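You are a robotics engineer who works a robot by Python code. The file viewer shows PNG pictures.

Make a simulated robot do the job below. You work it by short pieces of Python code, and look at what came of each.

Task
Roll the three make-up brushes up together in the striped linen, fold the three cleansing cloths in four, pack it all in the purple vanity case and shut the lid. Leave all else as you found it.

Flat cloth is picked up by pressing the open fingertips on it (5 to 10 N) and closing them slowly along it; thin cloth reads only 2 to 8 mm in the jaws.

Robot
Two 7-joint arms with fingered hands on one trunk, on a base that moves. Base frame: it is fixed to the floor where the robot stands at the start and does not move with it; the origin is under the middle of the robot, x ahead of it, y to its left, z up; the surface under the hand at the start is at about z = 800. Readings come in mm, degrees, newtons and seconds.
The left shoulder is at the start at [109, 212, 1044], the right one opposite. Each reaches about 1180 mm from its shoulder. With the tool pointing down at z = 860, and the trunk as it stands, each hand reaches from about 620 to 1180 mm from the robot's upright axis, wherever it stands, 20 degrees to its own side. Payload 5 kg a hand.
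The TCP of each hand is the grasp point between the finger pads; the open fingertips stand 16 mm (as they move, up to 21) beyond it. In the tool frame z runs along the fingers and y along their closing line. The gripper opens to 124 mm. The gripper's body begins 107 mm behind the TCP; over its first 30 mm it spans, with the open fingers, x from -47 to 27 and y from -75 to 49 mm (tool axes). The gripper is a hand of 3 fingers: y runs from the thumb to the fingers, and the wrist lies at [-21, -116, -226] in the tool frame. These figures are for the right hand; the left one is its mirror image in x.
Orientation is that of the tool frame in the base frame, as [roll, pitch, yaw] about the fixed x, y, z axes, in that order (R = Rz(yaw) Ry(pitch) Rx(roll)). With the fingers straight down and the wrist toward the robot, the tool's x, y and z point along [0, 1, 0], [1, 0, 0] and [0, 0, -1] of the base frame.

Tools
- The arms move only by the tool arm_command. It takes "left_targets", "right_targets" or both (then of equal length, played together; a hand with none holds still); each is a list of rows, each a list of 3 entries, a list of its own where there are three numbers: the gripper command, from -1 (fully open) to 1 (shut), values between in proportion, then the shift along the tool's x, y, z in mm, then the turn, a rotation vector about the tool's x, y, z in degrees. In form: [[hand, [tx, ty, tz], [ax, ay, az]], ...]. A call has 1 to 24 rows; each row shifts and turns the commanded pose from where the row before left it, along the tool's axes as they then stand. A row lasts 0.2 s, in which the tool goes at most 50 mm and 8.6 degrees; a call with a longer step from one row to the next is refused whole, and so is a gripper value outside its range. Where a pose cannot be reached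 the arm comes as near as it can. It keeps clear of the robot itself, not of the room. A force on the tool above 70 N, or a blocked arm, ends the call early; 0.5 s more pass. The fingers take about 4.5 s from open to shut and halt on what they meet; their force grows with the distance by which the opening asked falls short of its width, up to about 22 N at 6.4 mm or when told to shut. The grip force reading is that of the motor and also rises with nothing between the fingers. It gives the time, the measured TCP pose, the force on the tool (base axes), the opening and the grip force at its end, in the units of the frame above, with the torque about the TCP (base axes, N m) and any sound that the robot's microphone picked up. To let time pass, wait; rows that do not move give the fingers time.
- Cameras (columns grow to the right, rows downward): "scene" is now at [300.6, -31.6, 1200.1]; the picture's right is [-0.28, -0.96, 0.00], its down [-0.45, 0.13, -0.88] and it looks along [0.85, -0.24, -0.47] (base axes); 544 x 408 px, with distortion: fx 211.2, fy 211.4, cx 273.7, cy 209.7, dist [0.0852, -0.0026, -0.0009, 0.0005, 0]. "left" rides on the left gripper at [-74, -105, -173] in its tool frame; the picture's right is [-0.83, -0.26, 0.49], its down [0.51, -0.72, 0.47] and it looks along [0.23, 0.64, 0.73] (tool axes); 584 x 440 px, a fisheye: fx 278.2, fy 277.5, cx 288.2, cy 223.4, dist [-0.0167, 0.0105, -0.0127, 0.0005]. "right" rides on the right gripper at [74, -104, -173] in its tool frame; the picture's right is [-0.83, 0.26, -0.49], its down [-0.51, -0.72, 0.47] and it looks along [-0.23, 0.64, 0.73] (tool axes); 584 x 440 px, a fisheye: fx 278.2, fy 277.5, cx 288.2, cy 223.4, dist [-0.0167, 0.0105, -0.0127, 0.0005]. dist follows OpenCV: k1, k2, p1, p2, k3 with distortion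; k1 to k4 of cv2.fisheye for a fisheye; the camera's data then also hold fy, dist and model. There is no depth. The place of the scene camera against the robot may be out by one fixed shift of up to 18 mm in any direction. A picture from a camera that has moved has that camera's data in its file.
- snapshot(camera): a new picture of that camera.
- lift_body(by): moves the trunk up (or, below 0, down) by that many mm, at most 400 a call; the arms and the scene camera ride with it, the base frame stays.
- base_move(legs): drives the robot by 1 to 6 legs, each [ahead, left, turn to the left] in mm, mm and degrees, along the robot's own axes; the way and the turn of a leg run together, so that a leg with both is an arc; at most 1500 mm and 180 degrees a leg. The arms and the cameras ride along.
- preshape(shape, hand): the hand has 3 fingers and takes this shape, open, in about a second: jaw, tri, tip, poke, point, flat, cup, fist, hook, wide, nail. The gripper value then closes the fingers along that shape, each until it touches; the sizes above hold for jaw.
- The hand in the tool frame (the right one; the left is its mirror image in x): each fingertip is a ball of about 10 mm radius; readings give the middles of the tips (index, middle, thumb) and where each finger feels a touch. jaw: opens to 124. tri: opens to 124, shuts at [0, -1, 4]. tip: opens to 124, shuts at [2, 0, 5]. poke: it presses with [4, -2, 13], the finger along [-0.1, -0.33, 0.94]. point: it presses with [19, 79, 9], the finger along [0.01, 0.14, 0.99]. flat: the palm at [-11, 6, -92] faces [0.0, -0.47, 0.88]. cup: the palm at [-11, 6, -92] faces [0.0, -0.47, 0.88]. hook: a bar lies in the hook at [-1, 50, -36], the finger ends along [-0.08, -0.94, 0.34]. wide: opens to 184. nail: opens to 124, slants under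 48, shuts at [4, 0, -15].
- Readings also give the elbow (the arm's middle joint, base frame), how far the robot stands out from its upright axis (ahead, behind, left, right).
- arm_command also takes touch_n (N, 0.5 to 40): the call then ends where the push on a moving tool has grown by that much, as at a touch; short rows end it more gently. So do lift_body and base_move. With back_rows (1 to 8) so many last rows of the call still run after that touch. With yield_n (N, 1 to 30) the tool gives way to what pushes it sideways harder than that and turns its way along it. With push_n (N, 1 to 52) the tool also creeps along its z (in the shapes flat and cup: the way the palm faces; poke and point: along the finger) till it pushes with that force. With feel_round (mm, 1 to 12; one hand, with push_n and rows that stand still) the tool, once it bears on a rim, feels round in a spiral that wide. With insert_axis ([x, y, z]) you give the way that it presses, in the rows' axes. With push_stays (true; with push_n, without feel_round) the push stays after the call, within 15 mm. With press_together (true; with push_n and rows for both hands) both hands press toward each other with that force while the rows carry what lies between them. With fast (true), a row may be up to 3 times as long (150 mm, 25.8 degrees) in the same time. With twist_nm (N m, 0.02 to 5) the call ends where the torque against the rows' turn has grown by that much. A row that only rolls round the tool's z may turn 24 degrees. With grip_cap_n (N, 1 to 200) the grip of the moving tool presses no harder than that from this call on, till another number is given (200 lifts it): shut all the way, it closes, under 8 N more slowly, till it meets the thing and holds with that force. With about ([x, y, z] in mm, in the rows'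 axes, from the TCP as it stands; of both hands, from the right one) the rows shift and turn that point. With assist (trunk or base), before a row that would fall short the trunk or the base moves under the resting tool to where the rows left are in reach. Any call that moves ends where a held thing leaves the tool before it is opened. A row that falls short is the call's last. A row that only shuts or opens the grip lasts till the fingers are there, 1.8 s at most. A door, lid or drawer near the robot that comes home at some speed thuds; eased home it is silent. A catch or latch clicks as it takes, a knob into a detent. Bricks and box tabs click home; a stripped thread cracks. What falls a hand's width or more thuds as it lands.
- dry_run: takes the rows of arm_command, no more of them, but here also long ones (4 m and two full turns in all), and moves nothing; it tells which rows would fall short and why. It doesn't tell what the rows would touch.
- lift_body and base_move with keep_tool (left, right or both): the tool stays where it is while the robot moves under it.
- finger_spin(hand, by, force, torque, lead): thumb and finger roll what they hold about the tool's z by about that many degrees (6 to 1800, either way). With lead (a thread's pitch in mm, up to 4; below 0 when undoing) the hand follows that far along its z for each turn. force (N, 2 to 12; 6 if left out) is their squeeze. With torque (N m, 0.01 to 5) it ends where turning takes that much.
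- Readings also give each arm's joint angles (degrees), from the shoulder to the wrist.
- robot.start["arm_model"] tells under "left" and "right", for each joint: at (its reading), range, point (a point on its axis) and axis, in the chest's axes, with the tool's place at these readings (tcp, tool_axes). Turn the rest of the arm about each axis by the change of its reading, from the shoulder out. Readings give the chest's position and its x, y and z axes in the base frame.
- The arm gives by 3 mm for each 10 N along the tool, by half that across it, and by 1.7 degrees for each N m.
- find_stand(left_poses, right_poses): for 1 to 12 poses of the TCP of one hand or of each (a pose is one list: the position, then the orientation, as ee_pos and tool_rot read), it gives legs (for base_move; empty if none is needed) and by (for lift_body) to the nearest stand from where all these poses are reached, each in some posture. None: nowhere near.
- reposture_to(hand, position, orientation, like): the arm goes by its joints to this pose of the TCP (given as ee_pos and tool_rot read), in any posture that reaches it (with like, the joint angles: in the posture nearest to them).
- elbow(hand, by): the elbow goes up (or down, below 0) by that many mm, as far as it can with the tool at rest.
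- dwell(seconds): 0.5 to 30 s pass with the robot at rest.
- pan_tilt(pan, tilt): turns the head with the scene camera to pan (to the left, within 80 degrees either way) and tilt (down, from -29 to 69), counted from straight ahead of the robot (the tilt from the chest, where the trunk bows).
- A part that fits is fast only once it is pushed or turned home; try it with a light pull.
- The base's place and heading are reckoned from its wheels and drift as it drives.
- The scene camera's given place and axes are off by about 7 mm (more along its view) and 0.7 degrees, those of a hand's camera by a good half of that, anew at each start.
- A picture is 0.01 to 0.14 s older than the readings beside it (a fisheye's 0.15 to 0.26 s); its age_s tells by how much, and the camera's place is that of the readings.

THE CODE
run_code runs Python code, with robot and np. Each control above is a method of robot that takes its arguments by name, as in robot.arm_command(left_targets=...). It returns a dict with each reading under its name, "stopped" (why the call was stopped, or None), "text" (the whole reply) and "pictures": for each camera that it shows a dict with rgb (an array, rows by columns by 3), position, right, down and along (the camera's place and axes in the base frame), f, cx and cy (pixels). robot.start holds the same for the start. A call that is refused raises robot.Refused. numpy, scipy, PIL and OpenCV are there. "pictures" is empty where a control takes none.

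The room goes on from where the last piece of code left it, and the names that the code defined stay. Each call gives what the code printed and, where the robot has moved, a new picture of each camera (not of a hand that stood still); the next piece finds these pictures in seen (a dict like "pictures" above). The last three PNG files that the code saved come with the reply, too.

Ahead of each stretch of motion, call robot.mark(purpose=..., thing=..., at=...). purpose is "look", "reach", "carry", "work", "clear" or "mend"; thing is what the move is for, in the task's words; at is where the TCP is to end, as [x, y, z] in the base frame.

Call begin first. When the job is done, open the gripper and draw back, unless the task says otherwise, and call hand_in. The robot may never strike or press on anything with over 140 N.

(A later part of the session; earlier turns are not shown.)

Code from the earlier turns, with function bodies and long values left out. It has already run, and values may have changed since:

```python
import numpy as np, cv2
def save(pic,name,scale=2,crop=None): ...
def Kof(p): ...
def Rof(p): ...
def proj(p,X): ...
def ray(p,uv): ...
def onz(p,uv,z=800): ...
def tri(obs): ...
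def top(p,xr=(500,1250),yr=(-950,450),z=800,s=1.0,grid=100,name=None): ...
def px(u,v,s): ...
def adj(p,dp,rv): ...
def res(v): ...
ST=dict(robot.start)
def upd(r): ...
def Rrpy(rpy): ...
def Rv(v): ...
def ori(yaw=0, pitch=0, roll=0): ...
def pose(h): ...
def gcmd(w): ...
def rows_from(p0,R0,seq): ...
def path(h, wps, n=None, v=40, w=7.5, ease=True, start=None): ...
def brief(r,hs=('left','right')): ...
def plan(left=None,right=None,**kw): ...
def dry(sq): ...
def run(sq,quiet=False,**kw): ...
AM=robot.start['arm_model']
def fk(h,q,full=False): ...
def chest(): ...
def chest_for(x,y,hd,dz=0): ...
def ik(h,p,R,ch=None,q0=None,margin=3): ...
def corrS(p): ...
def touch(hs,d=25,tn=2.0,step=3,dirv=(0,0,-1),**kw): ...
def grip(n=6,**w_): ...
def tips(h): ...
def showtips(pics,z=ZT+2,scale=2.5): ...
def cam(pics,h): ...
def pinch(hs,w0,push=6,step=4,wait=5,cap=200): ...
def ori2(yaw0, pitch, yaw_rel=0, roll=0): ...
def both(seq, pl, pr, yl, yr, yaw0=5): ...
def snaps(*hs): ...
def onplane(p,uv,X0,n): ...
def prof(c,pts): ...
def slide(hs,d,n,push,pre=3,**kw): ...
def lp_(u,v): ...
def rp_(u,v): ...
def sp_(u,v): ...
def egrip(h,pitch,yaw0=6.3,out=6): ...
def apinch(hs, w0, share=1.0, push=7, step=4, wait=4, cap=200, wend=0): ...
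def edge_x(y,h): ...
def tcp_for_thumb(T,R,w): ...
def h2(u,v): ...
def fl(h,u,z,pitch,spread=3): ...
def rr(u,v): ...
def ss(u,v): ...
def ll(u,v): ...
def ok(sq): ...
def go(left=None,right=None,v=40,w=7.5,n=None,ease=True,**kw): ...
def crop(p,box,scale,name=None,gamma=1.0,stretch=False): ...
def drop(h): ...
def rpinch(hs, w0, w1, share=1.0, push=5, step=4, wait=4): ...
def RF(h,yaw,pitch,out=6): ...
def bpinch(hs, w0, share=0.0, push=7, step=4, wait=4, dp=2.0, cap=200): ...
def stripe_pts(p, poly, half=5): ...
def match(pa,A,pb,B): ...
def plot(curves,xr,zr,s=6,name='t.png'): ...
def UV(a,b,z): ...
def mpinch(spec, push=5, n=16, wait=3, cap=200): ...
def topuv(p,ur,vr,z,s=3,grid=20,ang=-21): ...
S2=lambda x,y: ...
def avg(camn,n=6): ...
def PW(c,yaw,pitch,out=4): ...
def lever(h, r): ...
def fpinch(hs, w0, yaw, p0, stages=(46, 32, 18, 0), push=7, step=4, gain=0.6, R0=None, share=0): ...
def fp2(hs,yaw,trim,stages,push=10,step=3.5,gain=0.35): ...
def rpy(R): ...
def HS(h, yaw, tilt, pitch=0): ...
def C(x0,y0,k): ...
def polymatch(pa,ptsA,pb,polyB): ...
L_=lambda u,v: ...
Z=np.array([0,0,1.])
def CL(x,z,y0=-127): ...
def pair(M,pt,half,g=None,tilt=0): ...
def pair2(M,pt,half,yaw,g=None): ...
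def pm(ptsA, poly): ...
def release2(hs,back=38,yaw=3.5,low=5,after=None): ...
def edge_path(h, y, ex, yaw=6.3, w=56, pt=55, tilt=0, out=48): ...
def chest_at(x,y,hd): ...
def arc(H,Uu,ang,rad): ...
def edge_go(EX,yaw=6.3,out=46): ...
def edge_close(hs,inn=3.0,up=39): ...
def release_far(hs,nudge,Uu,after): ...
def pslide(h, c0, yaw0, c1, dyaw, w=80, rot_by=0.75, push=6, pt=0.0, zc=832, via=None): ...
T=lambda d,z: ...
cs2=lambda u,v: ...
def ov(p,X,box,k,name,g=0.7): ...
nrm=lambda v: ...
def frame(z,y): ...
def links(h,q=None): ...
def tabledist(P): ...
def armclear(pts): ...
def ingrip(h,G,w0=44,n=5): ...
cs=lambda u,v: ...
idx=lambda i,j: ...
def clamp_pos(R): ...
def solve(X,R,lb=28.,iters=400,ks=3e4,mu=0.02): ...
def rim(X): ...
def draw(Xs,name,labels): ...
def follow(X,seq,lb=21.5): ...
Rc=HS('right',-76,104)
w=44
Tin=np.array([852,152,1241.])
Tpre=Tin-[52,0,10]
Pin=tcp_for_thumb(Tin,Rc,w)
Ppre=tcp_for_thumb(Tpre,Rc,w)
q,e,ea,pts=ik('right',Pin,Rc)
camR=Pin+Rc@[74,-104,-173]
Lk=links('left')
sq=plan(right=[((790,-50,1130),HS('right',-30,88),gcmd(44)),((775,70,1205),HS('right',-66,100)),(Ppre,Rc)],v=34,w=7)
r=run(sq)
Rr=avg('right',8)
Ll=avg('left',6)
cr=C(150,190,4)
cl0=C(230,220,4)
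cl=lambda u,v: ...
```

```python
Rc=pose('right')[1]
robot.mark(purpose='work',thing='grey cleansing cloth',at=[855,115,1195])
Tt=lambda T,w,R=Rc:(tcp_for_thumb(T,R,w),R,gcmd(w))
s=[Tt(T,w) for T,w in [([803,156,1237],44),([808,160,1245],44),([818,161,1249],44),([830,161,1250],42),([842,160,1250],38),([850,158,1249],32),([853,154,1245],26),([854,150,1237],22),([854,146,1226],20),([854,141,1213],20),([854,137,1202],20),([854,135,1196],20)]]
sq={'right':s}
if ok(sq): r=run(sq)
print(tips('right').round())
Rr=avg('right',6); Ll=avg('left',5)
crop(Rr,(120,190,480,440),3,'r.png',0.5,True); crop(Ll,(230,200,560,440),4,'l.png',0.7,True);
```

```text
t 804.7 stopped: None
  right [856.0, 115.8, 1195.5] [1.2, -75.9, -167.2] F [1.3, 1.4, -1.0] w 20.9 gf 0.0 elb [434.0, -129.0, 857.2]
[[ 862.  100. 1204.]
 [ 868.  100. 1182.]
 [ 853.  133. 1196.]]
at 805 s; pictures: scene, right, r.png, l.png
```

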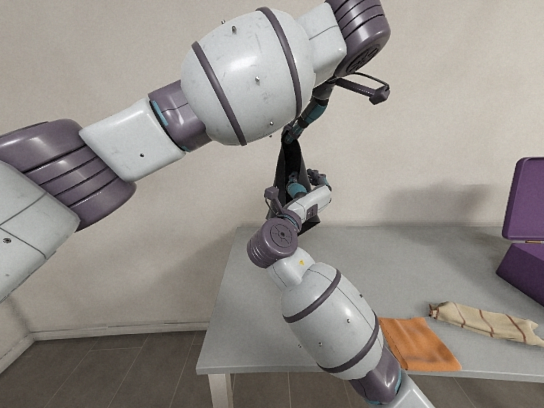

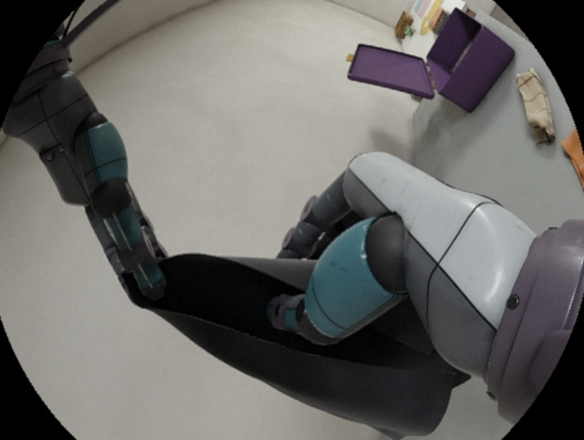

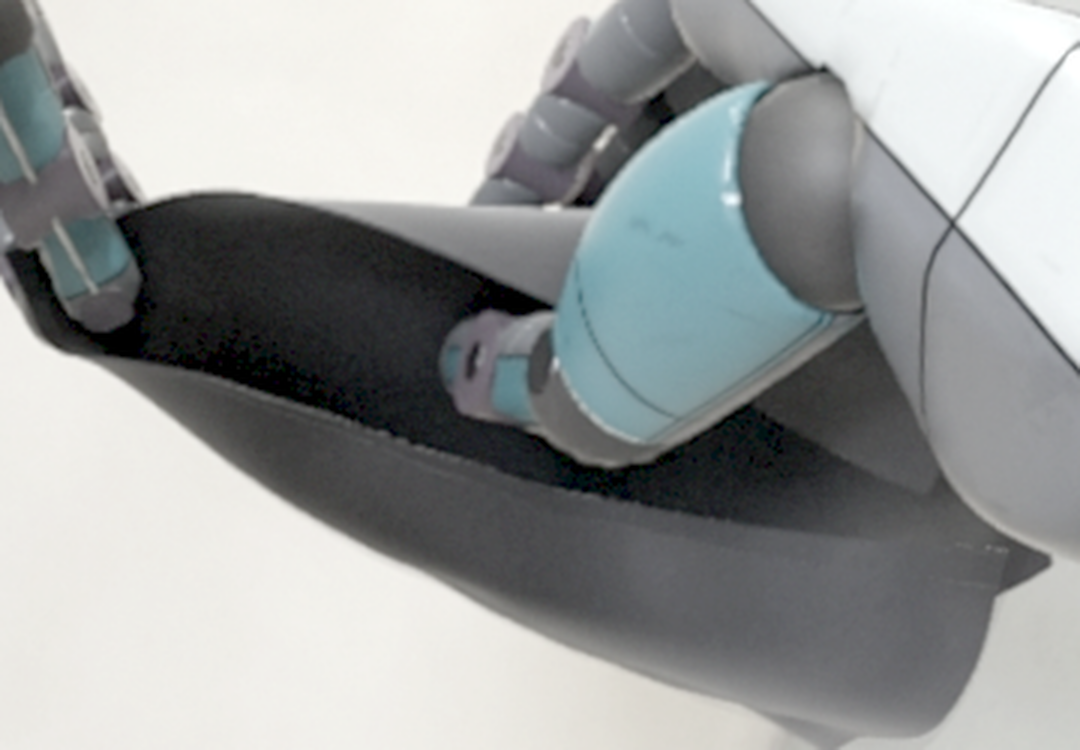

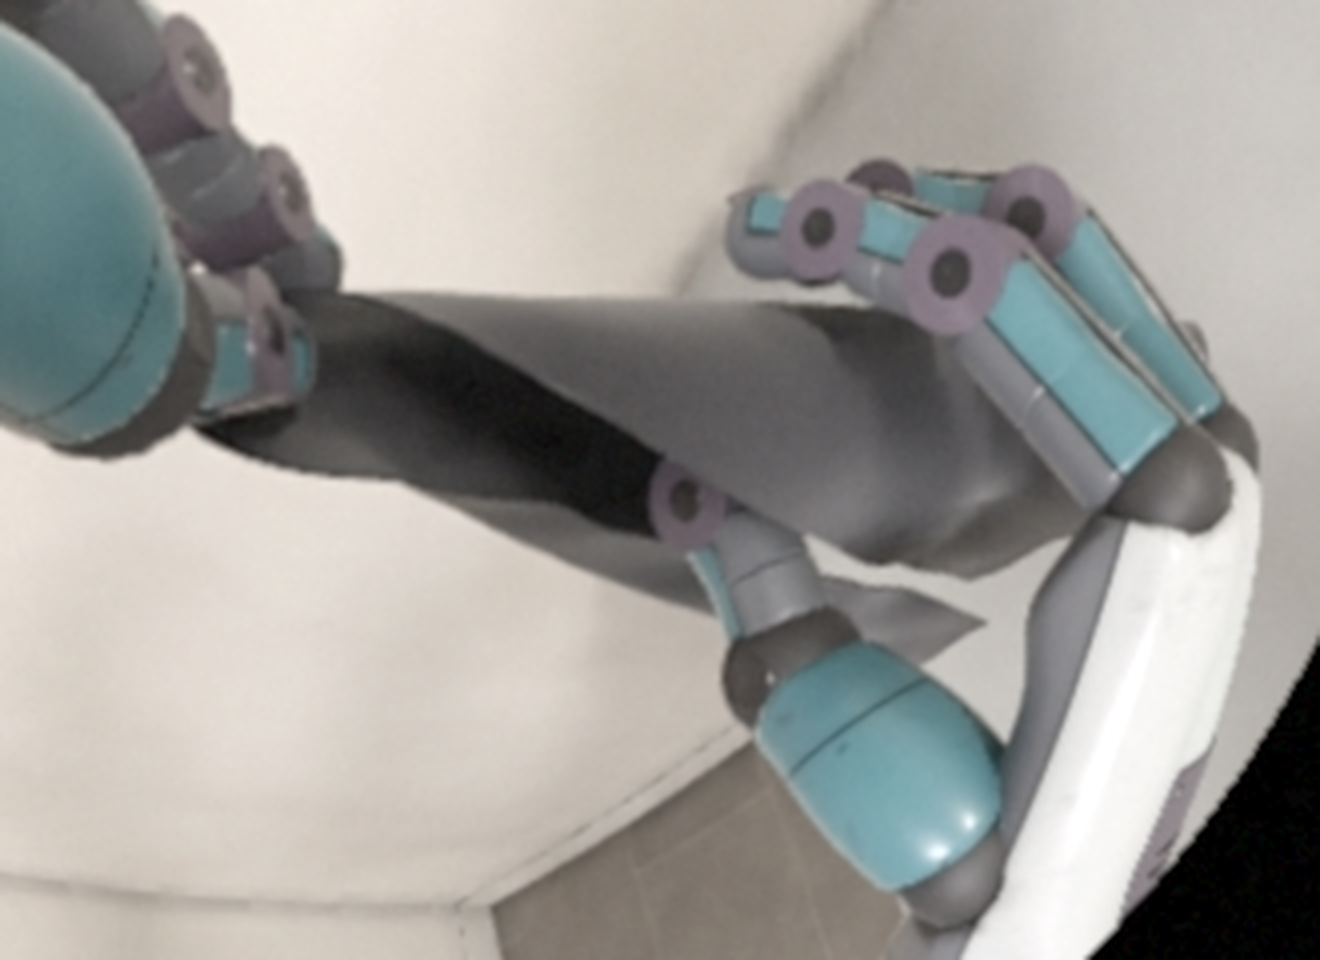

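```python
p_,R_=pose('right')
robot.mark(purpose='work',thing='grey cleansing cloth',at=[850,68,1112])
r=go(right=[((854,92,1152),HS('right',-74,99),gcmd(18)),((850,68,1118),HS('right',-72,95),gcmd(18))],v=13,w=3)
print(tips('right').round(), armclear(links('right')))
Rr=avg('right',8); Ll=avg('left',8); S=avg('scene',6)
crop(Rr,(120,190,480,440),3,'r.png',0.5,True); crop(Ll,(380,240,560,400),7,'l.png',0.7,True); crop(S,(250,130,380,260),7,'s.png',0.6,True);
```

```text
t 807.7 stopped: None
  right [849.8, 68.0, 1117.5] [1.1, -84.9, -162.9] F [0.8, 0.8, -0.4] w 17.9 gf 0.1 elb [391.1, -191.9, 828.9]
[[ 859.   53. 1126.]
 [ 861.   52. 1103.]
 [ 847.   88. 1117.]] [(166, [478.0, -94.0, 893.0]), (165, [483.0, -86.0, 900.0]), (279, [602.0, 109.0, 1076.0])]
at 808 s; pictures: scene, right, r.png, l.png, s.png
```

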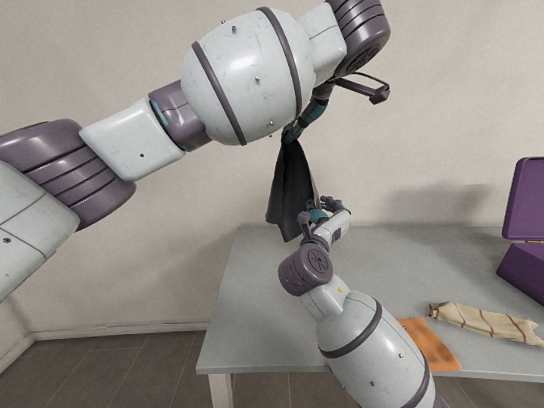

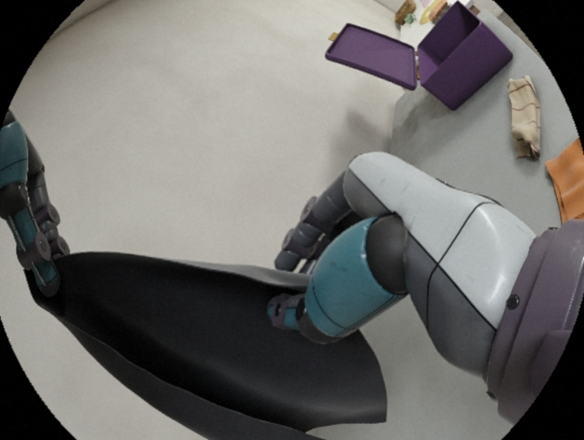

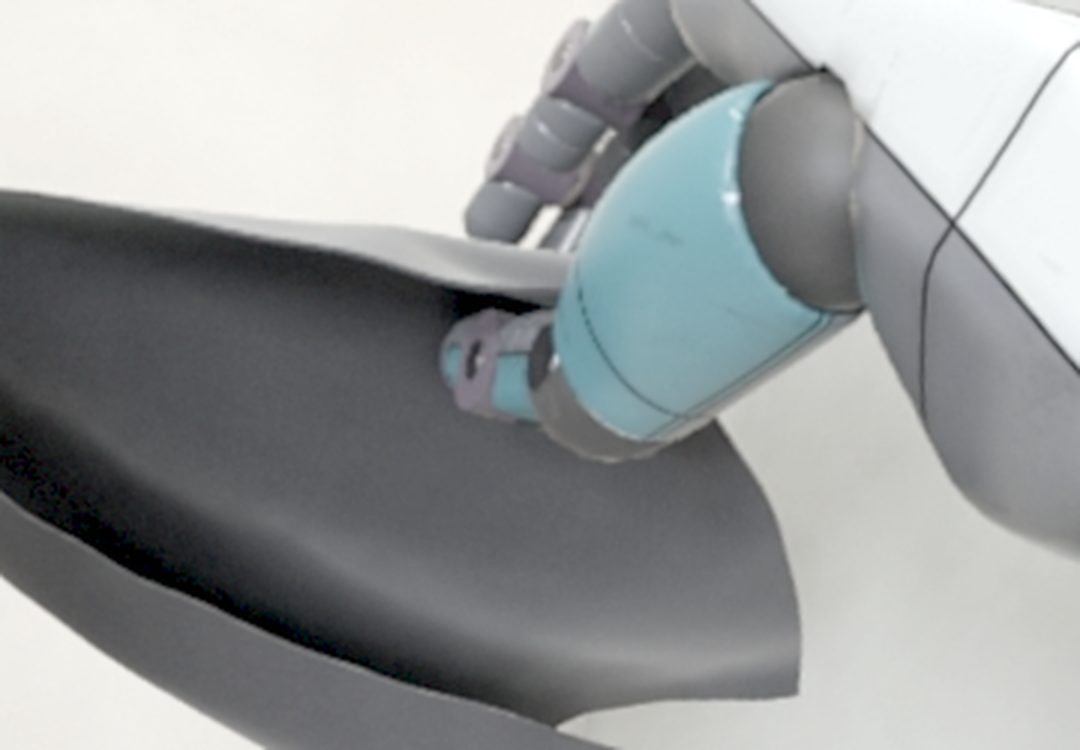

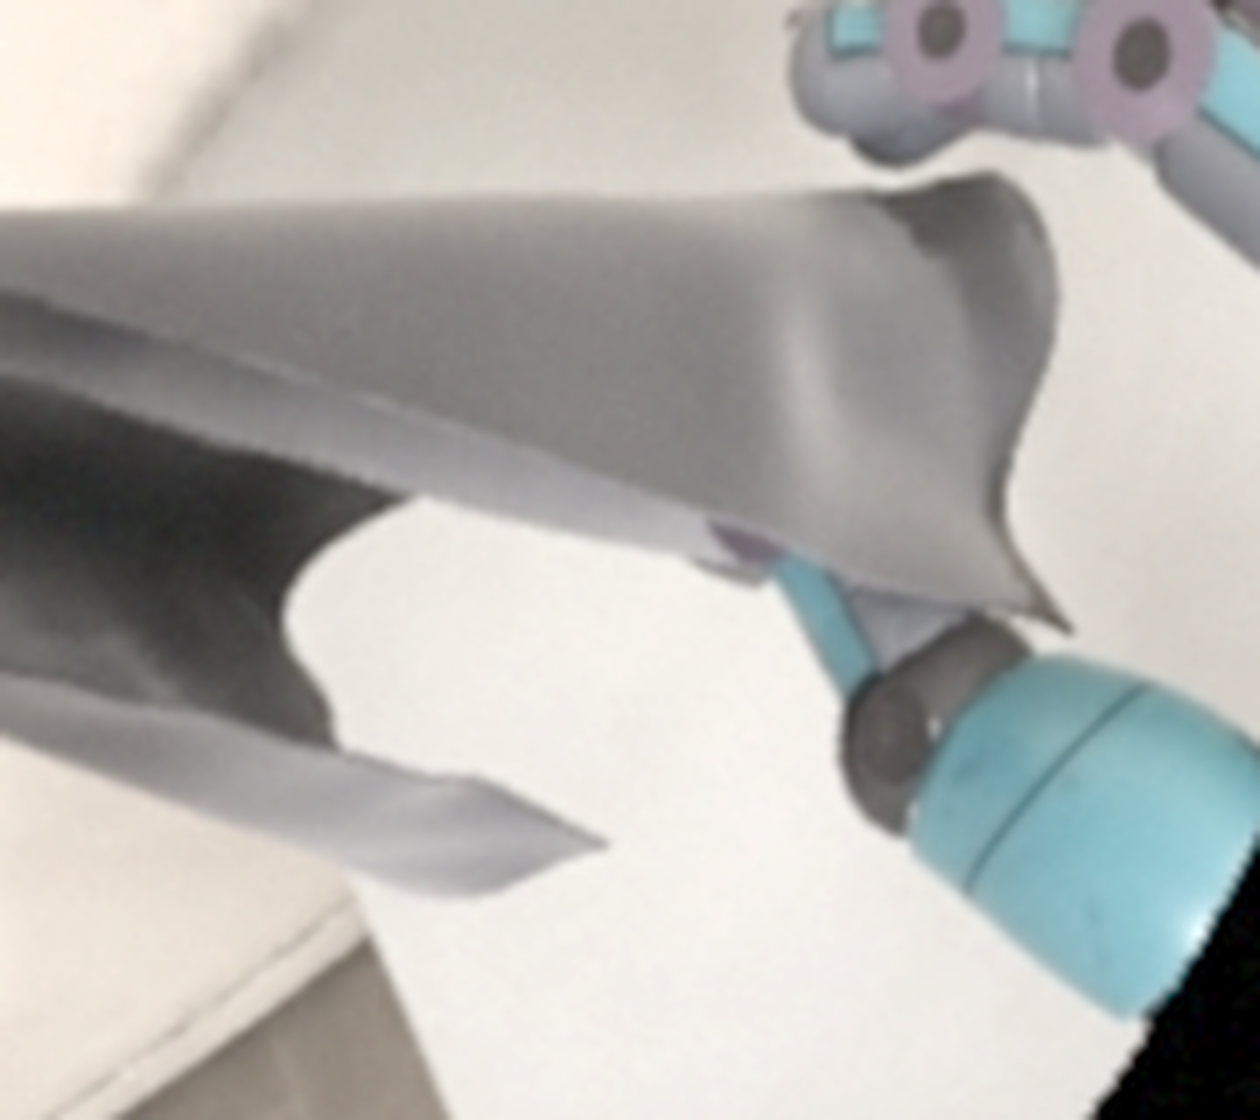

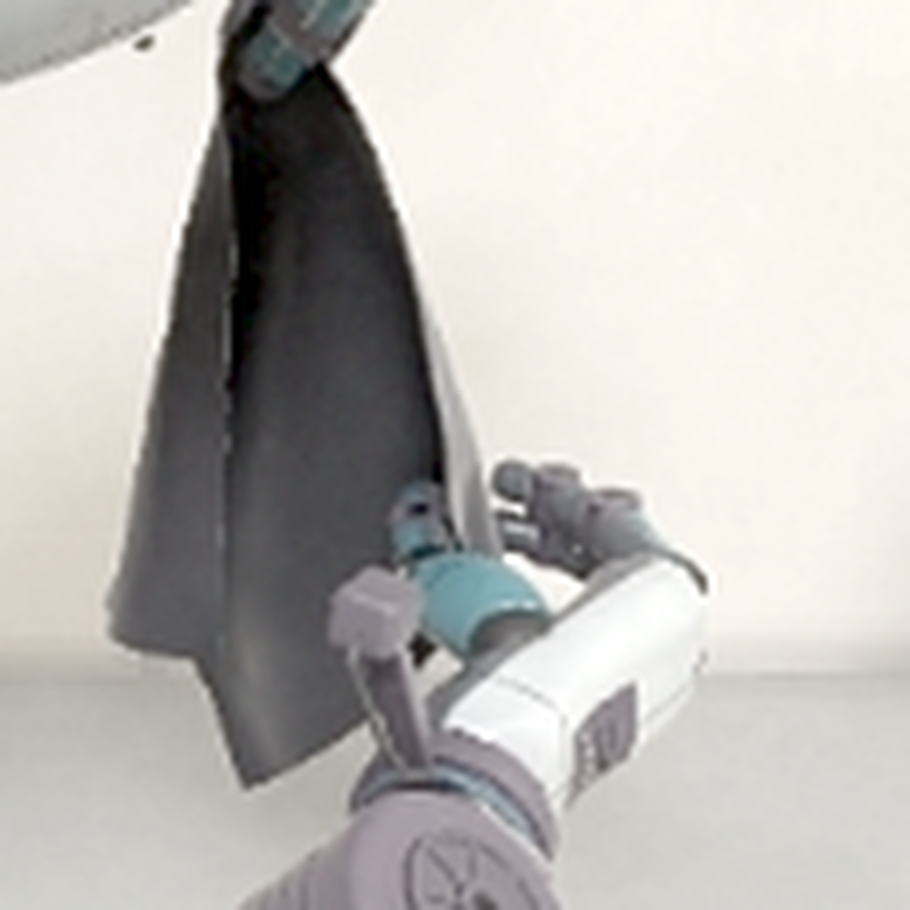

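```python
cl0=C(380,240,7)
p_,R_=pose('right')
print(((proj(Ll,tips('right'))+0.5-[380,240])*7).round())
sh=np.array(cl0(850,75))-proj(Ll,tips('right')[0])[0]; print(sh)
cl=lambda u,v:tuple(np.array(cl0(u,v))-sh)
for off in (-12,-6,0):
    print(off,[((onplane(Ll,cl(*a),p_+R_[:,1]*off,R_[:,1])[0]-p_)@R_).round()[[0,2]].tolist() for a in [(1075,633),(1000,500),(1055,290),(1000,180),(850,585),(700,512),(400,400)]], np.linalg.norm(onplane(Ll,cl(1075,633),p_+R_[:,1]*off,R_[:,1])[0]-pose('left')[0]).round())
print(np.linalg.norm(p_-pose('left')[0]))
cr=C(120,190,3)
print(polymatch(Rr,[cr(*a) for a in [(200,228),(350,257),(450,285),(545,300)]],Ll,[cl(*b) for b in [(0,285),(200,345),(400,400),(700,512),(850,585),(1075,633)]]))
```

```text
[[797. 119.]
 [854. 150.]
 [686. 367.]]
[ 7.6 -6.2]
-12 [[71.0, -83.0], [34.0, -57.0], [-721.0, 195.0], [-38658.0, 14797.0], [123.0, -76.0], [138.0, -68.0], [168.0, -61.0]] 182.0
-6 [[111.0, -91.0], [81.0, -70.0], [-518.0, 129.0], [-30629.0, 11719.0], [152.0, -86.0], [164.0, -80.0], [188.0, -73.0]] 171.0
0 [[151.0, -99.0], [129.0, -84.0], [-315.0, 64.0], [-22601.0, 8642.0], [181.0, -95.0], [190.0, -91.0], [208.0, -86.0]] 170.0
197.6169527140828
[(array([ 817.,   94., 1192.]), 0.1), (array([ 804.,   87., 1163.]), 0.0), (array([ 798.,   85., 1145.]), 0.1), (array([ 792.,   81., 1128.]), 0.1)]
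at 808 s; pictures: none, as the robot has not moved
```

```python
pl=pose('left')[0]
def onsphere(p,uv,c,r):
    d=ray(p,uv)[0]; o=p['position']-c; b=o@d; disc=b*b-(o@o-r*r); return p['position']+d*(-b+np.sqrt(disc))
ov(Ll,np.vstack([tips('right'),[p_+R_@[0,-42,-45],p_+R_@[9,30,-15],p_+R_@[9,42,-40]]]),(380,220,570,410),6,'l.png',0.7)
for nm,f in (('raw',cl0),('shift',cl)):
    for rad in (230,240,250):
        X=onsphere(Ll,f(1075,633),pl,rad); print(nm,rad,X.round(),((X-p_)@R_).round(),((proj(Rr,X)[0]+.5-[120,190])*3).round(),((proj(S,X)[0]+.5-[250,130])*7).round())
ov(Rr,tips('right'),(230,230,420,400),6,'r.png',0.45)
```

```text
raw 230 [ 781.   62. 1100.] [-11. -16. -69.] [728. 263.] [475. 617.]
raw 240 [ 784.   65. 1086.] [-25. -17. -66.] [769. 305.] [463. 645.]
raw 250 [ 787.   67. 1073.] [-39. -19. -64.] [804. 342.] [453. 672.]
shift 230 [ 782.   72. 1096.] [-16. -25. -65.] [728. 324.] [445. 626.]
shift 240 [ 785.   75. 1082.] [-30. -27. -62.] [766. 364.] [434. 653.]
shift 250 [ 788.   79. 1069.] [-44. -29. -59.] [799. 398.] [423. 678.]
at 808 s; pictures: l.png, r.png
```

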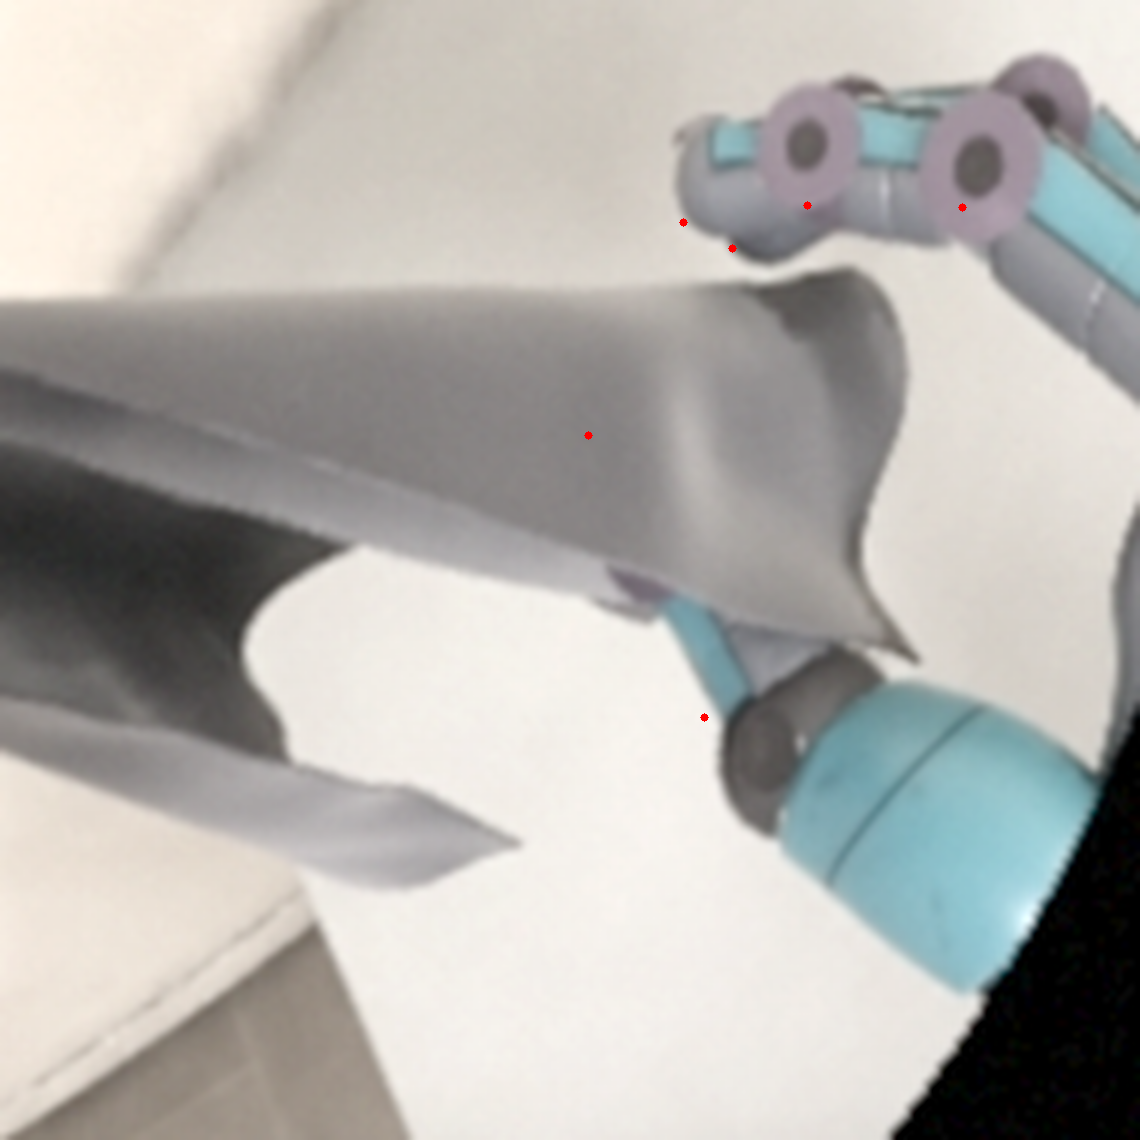

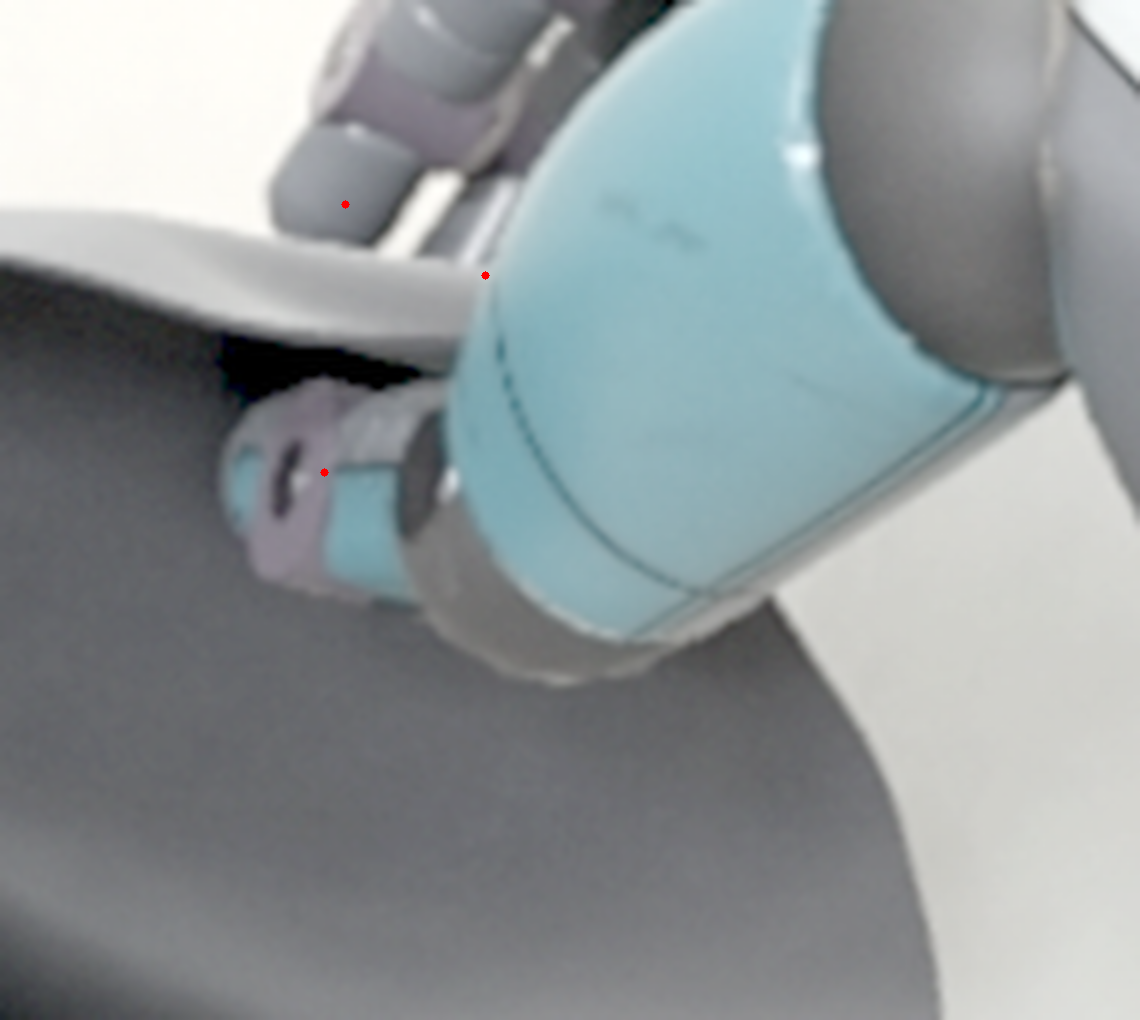

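```python
p_,R_=pose('right')
tg=p_-R_[:,2]*32-R_[:,1]*6-Z*3
robot.mark(purpose='reach',thing='grey cleansing cloth',at=tg.round().tolist())
r=go(right=[(tg,R_,gcmd(18))],v=9)
Rr=avg('right',8); Ll=avg('left',8); S=avg('scene',6)
crop(Rr,(200,200,440,400),4,'r.png',0.5,True); crop(Ll,(400,250,580,430),6,'l.png',0.7,True); crop(S,(270,170,350,250),10,'s.png',0.6,True);
```

```text
t 809.3 stopped: None
  right [817.1, 63.5, 1112.7] [1.1, -84.9, -162.9] F [1.0, 1.2, -0.9] w 17.9 gf 0.0 elb [374.1, -202.9, 819.0]
at 810 s; pictures: scene, right, r.png, l.png, s.png
```

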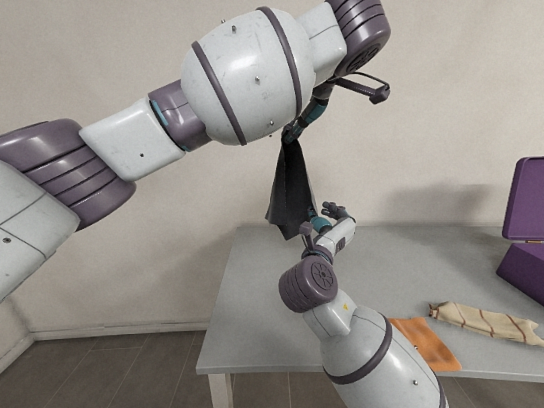

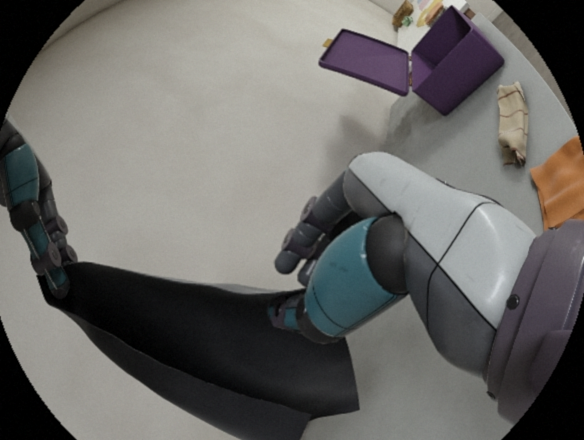

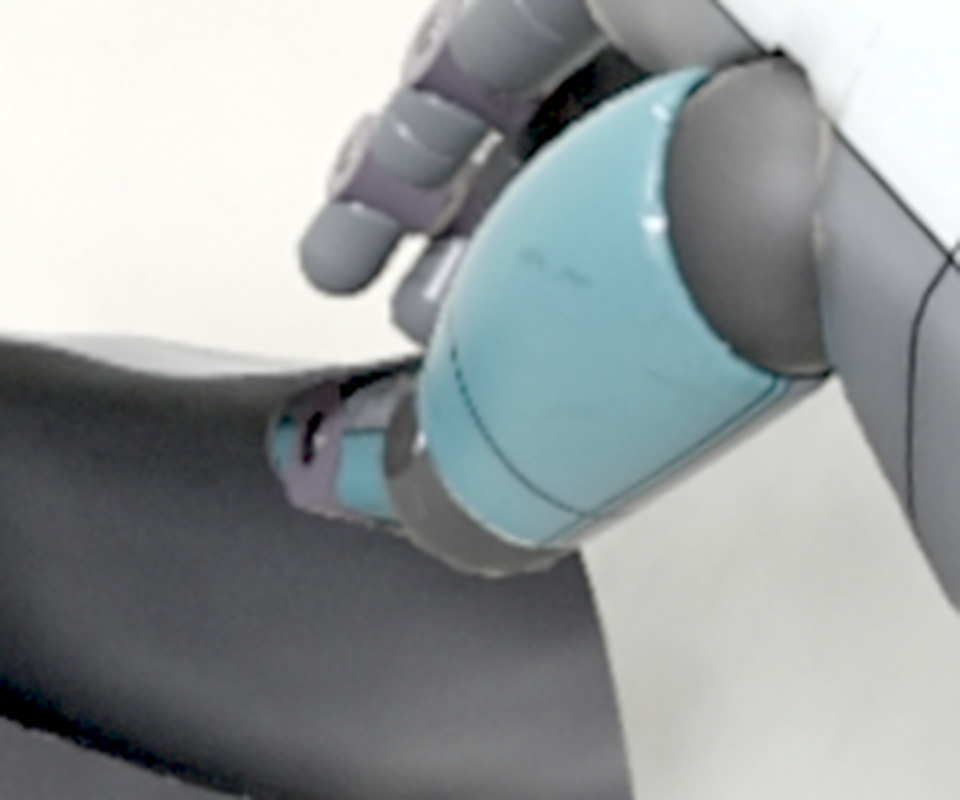

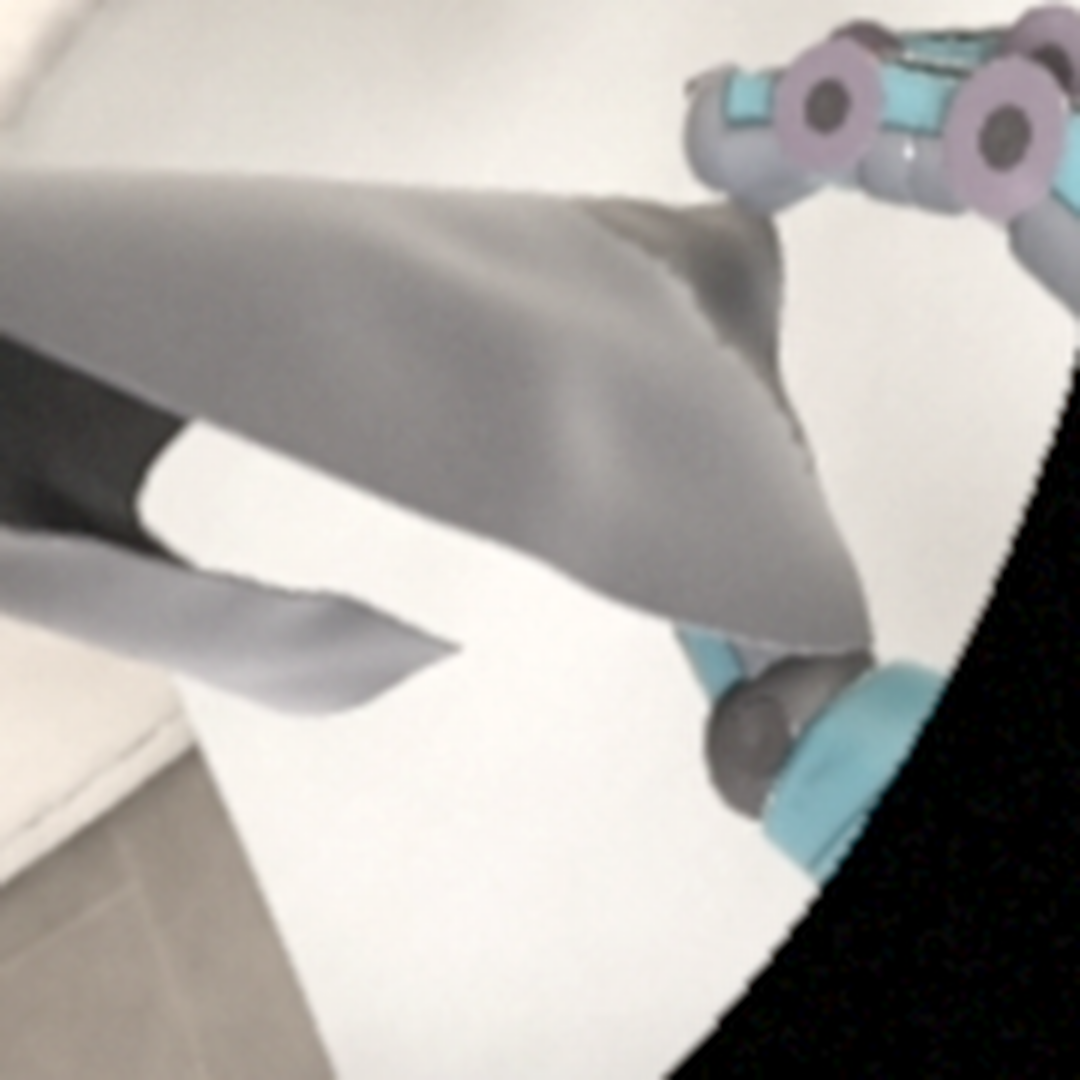

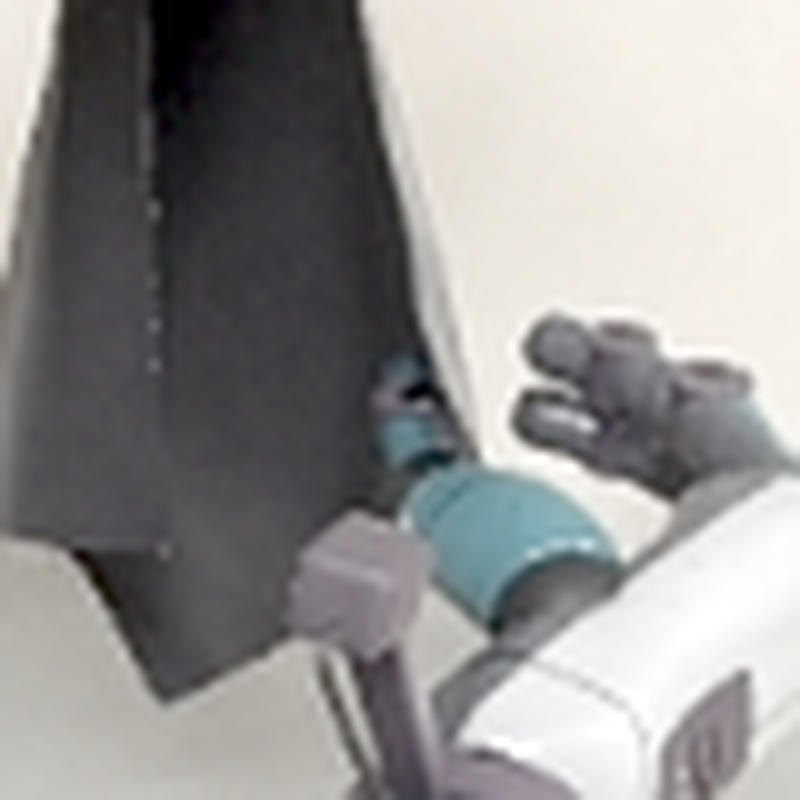

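```python
p_,R_=pose('right'); R2=HS('right',-56,92)
tg=np.array([799,52,1113.])
robot.mark(purpose='reach',thing='grey cleansing cloth',at=tg.round().tolist())
r=go(right=[(tg,R2,gcmd(18))],v=8,w=4)
print(np.linalg.norm(pose('right')[0]-pose('left')[0]))
Rr=avg('right',8); Ll=avg('left',8); S=avg('scene',6)
crop(Rr,(200,200,440,400),4,'r.png',0.5,True); crop(Ll,(400,250,580,430),6,'l.png',0.7,True); crop(S,(270,170,350,250),10,'s.png',0.6,True);
```

```text
t 811.5 stopped: None
  right [799.6, 52.0, 1113.3] [-2.6, -88.1, -143.6] F [0.5, 1.0, -0.8] w 17.9 gf 0.1 elb [354.1, -286.9, 834.9]
217.01430828403932
at 812 s; pictures: scene, right, r.png, l.png, s.png
```

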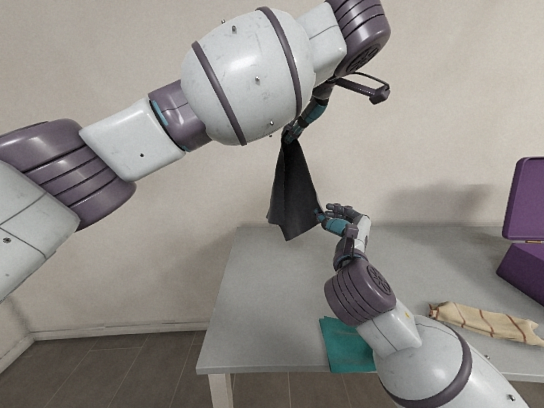

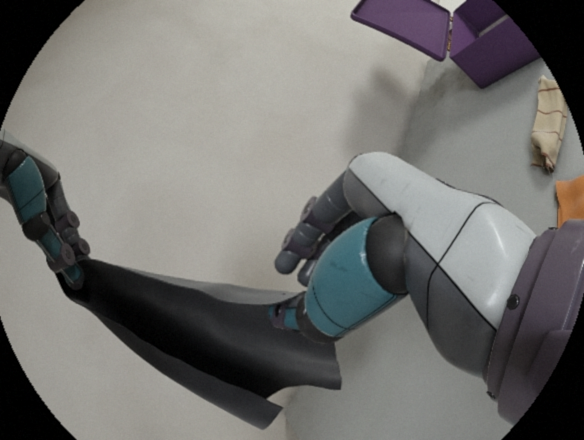

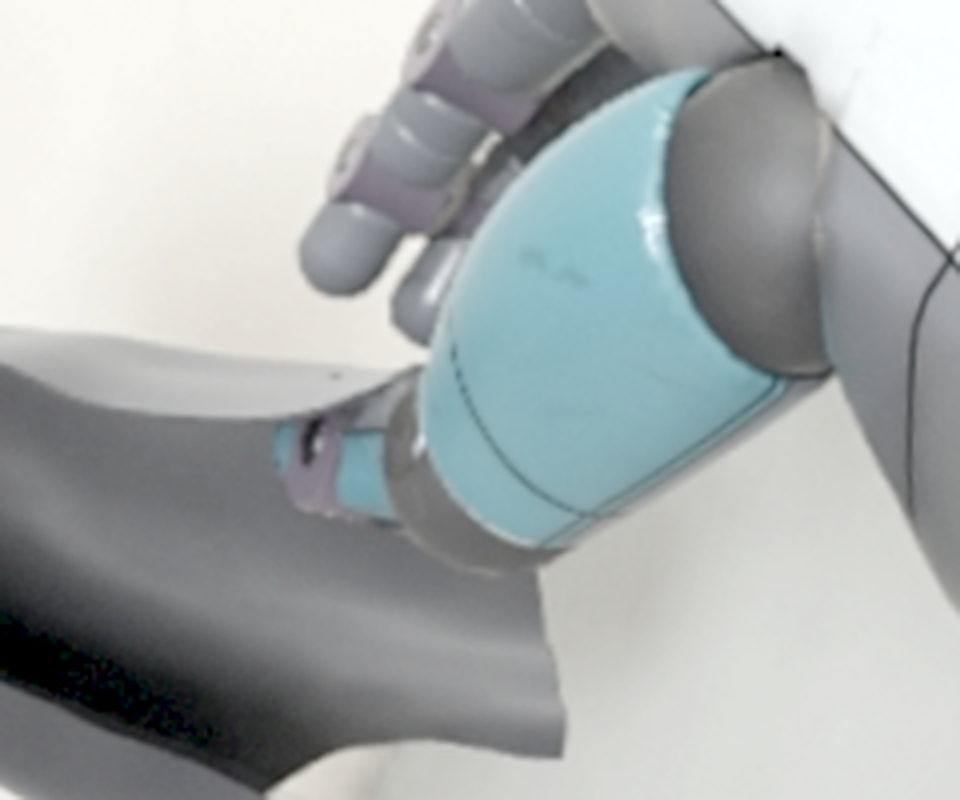

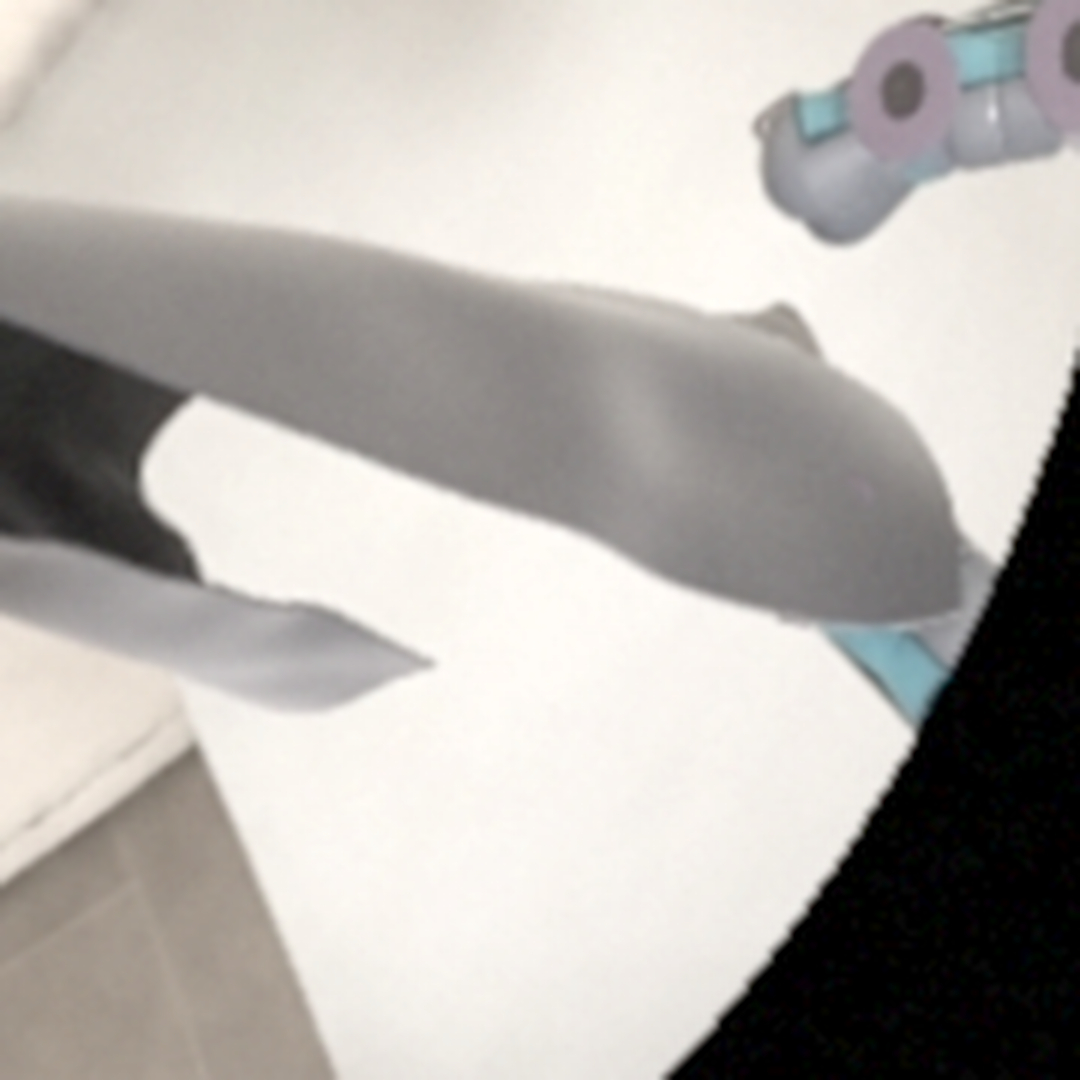

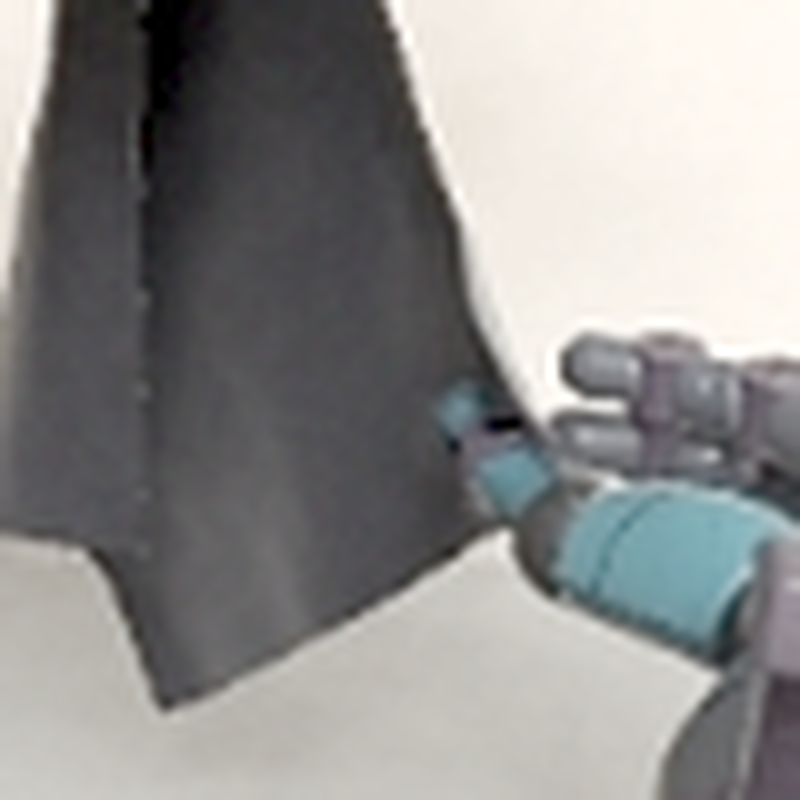

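```python
p_,R_=pose('right')
s=[(p_-R_[:,1]*k,R_,g) for k,g in ((2,gcmd(12)),(4,gcmd(6)),(5,1.0),(5,1.0),(5,1.0))]
r=run({'right':s},quiet=True)
if ST['right_grip_force']<18: r=run({'right':[(*pose('right'),1.0)]*3},quiet=True)
brief(r); print(np.linalg.norm(pose('right')[0]-pose('left')[0]))
Rr=avg('right',5); Ll=avg('left',5); S=avg('scene',5)
crop(Rr,(200,200,440,400),4,'r.png',0.5,True); crop(Ll,(400,250,580,430),6,'l.png',0.7,True); crop(S,(270,170,350,250),10,'s.png',0.6,True);
```

```text
t 813.5 stopped: None
  left [861.1, 150.0, 1296.9] [160.0, -30.1, 96.3] F [-0.4, -0.2, -0.4] w 0.0 gf 22.3 elb [518.1, 430.0, 1274.0]
  right [797.0, 56.1, 1113.0] [-2.6, -88.1, -143.7] F [0.7, 0.6, -0.9] w 0.0 gf 22.2 elb [354.0, -282.9, 834.1]
216.2064522626465
at 816 s; pictures: scene, right, r.png, l.png, s.png
```

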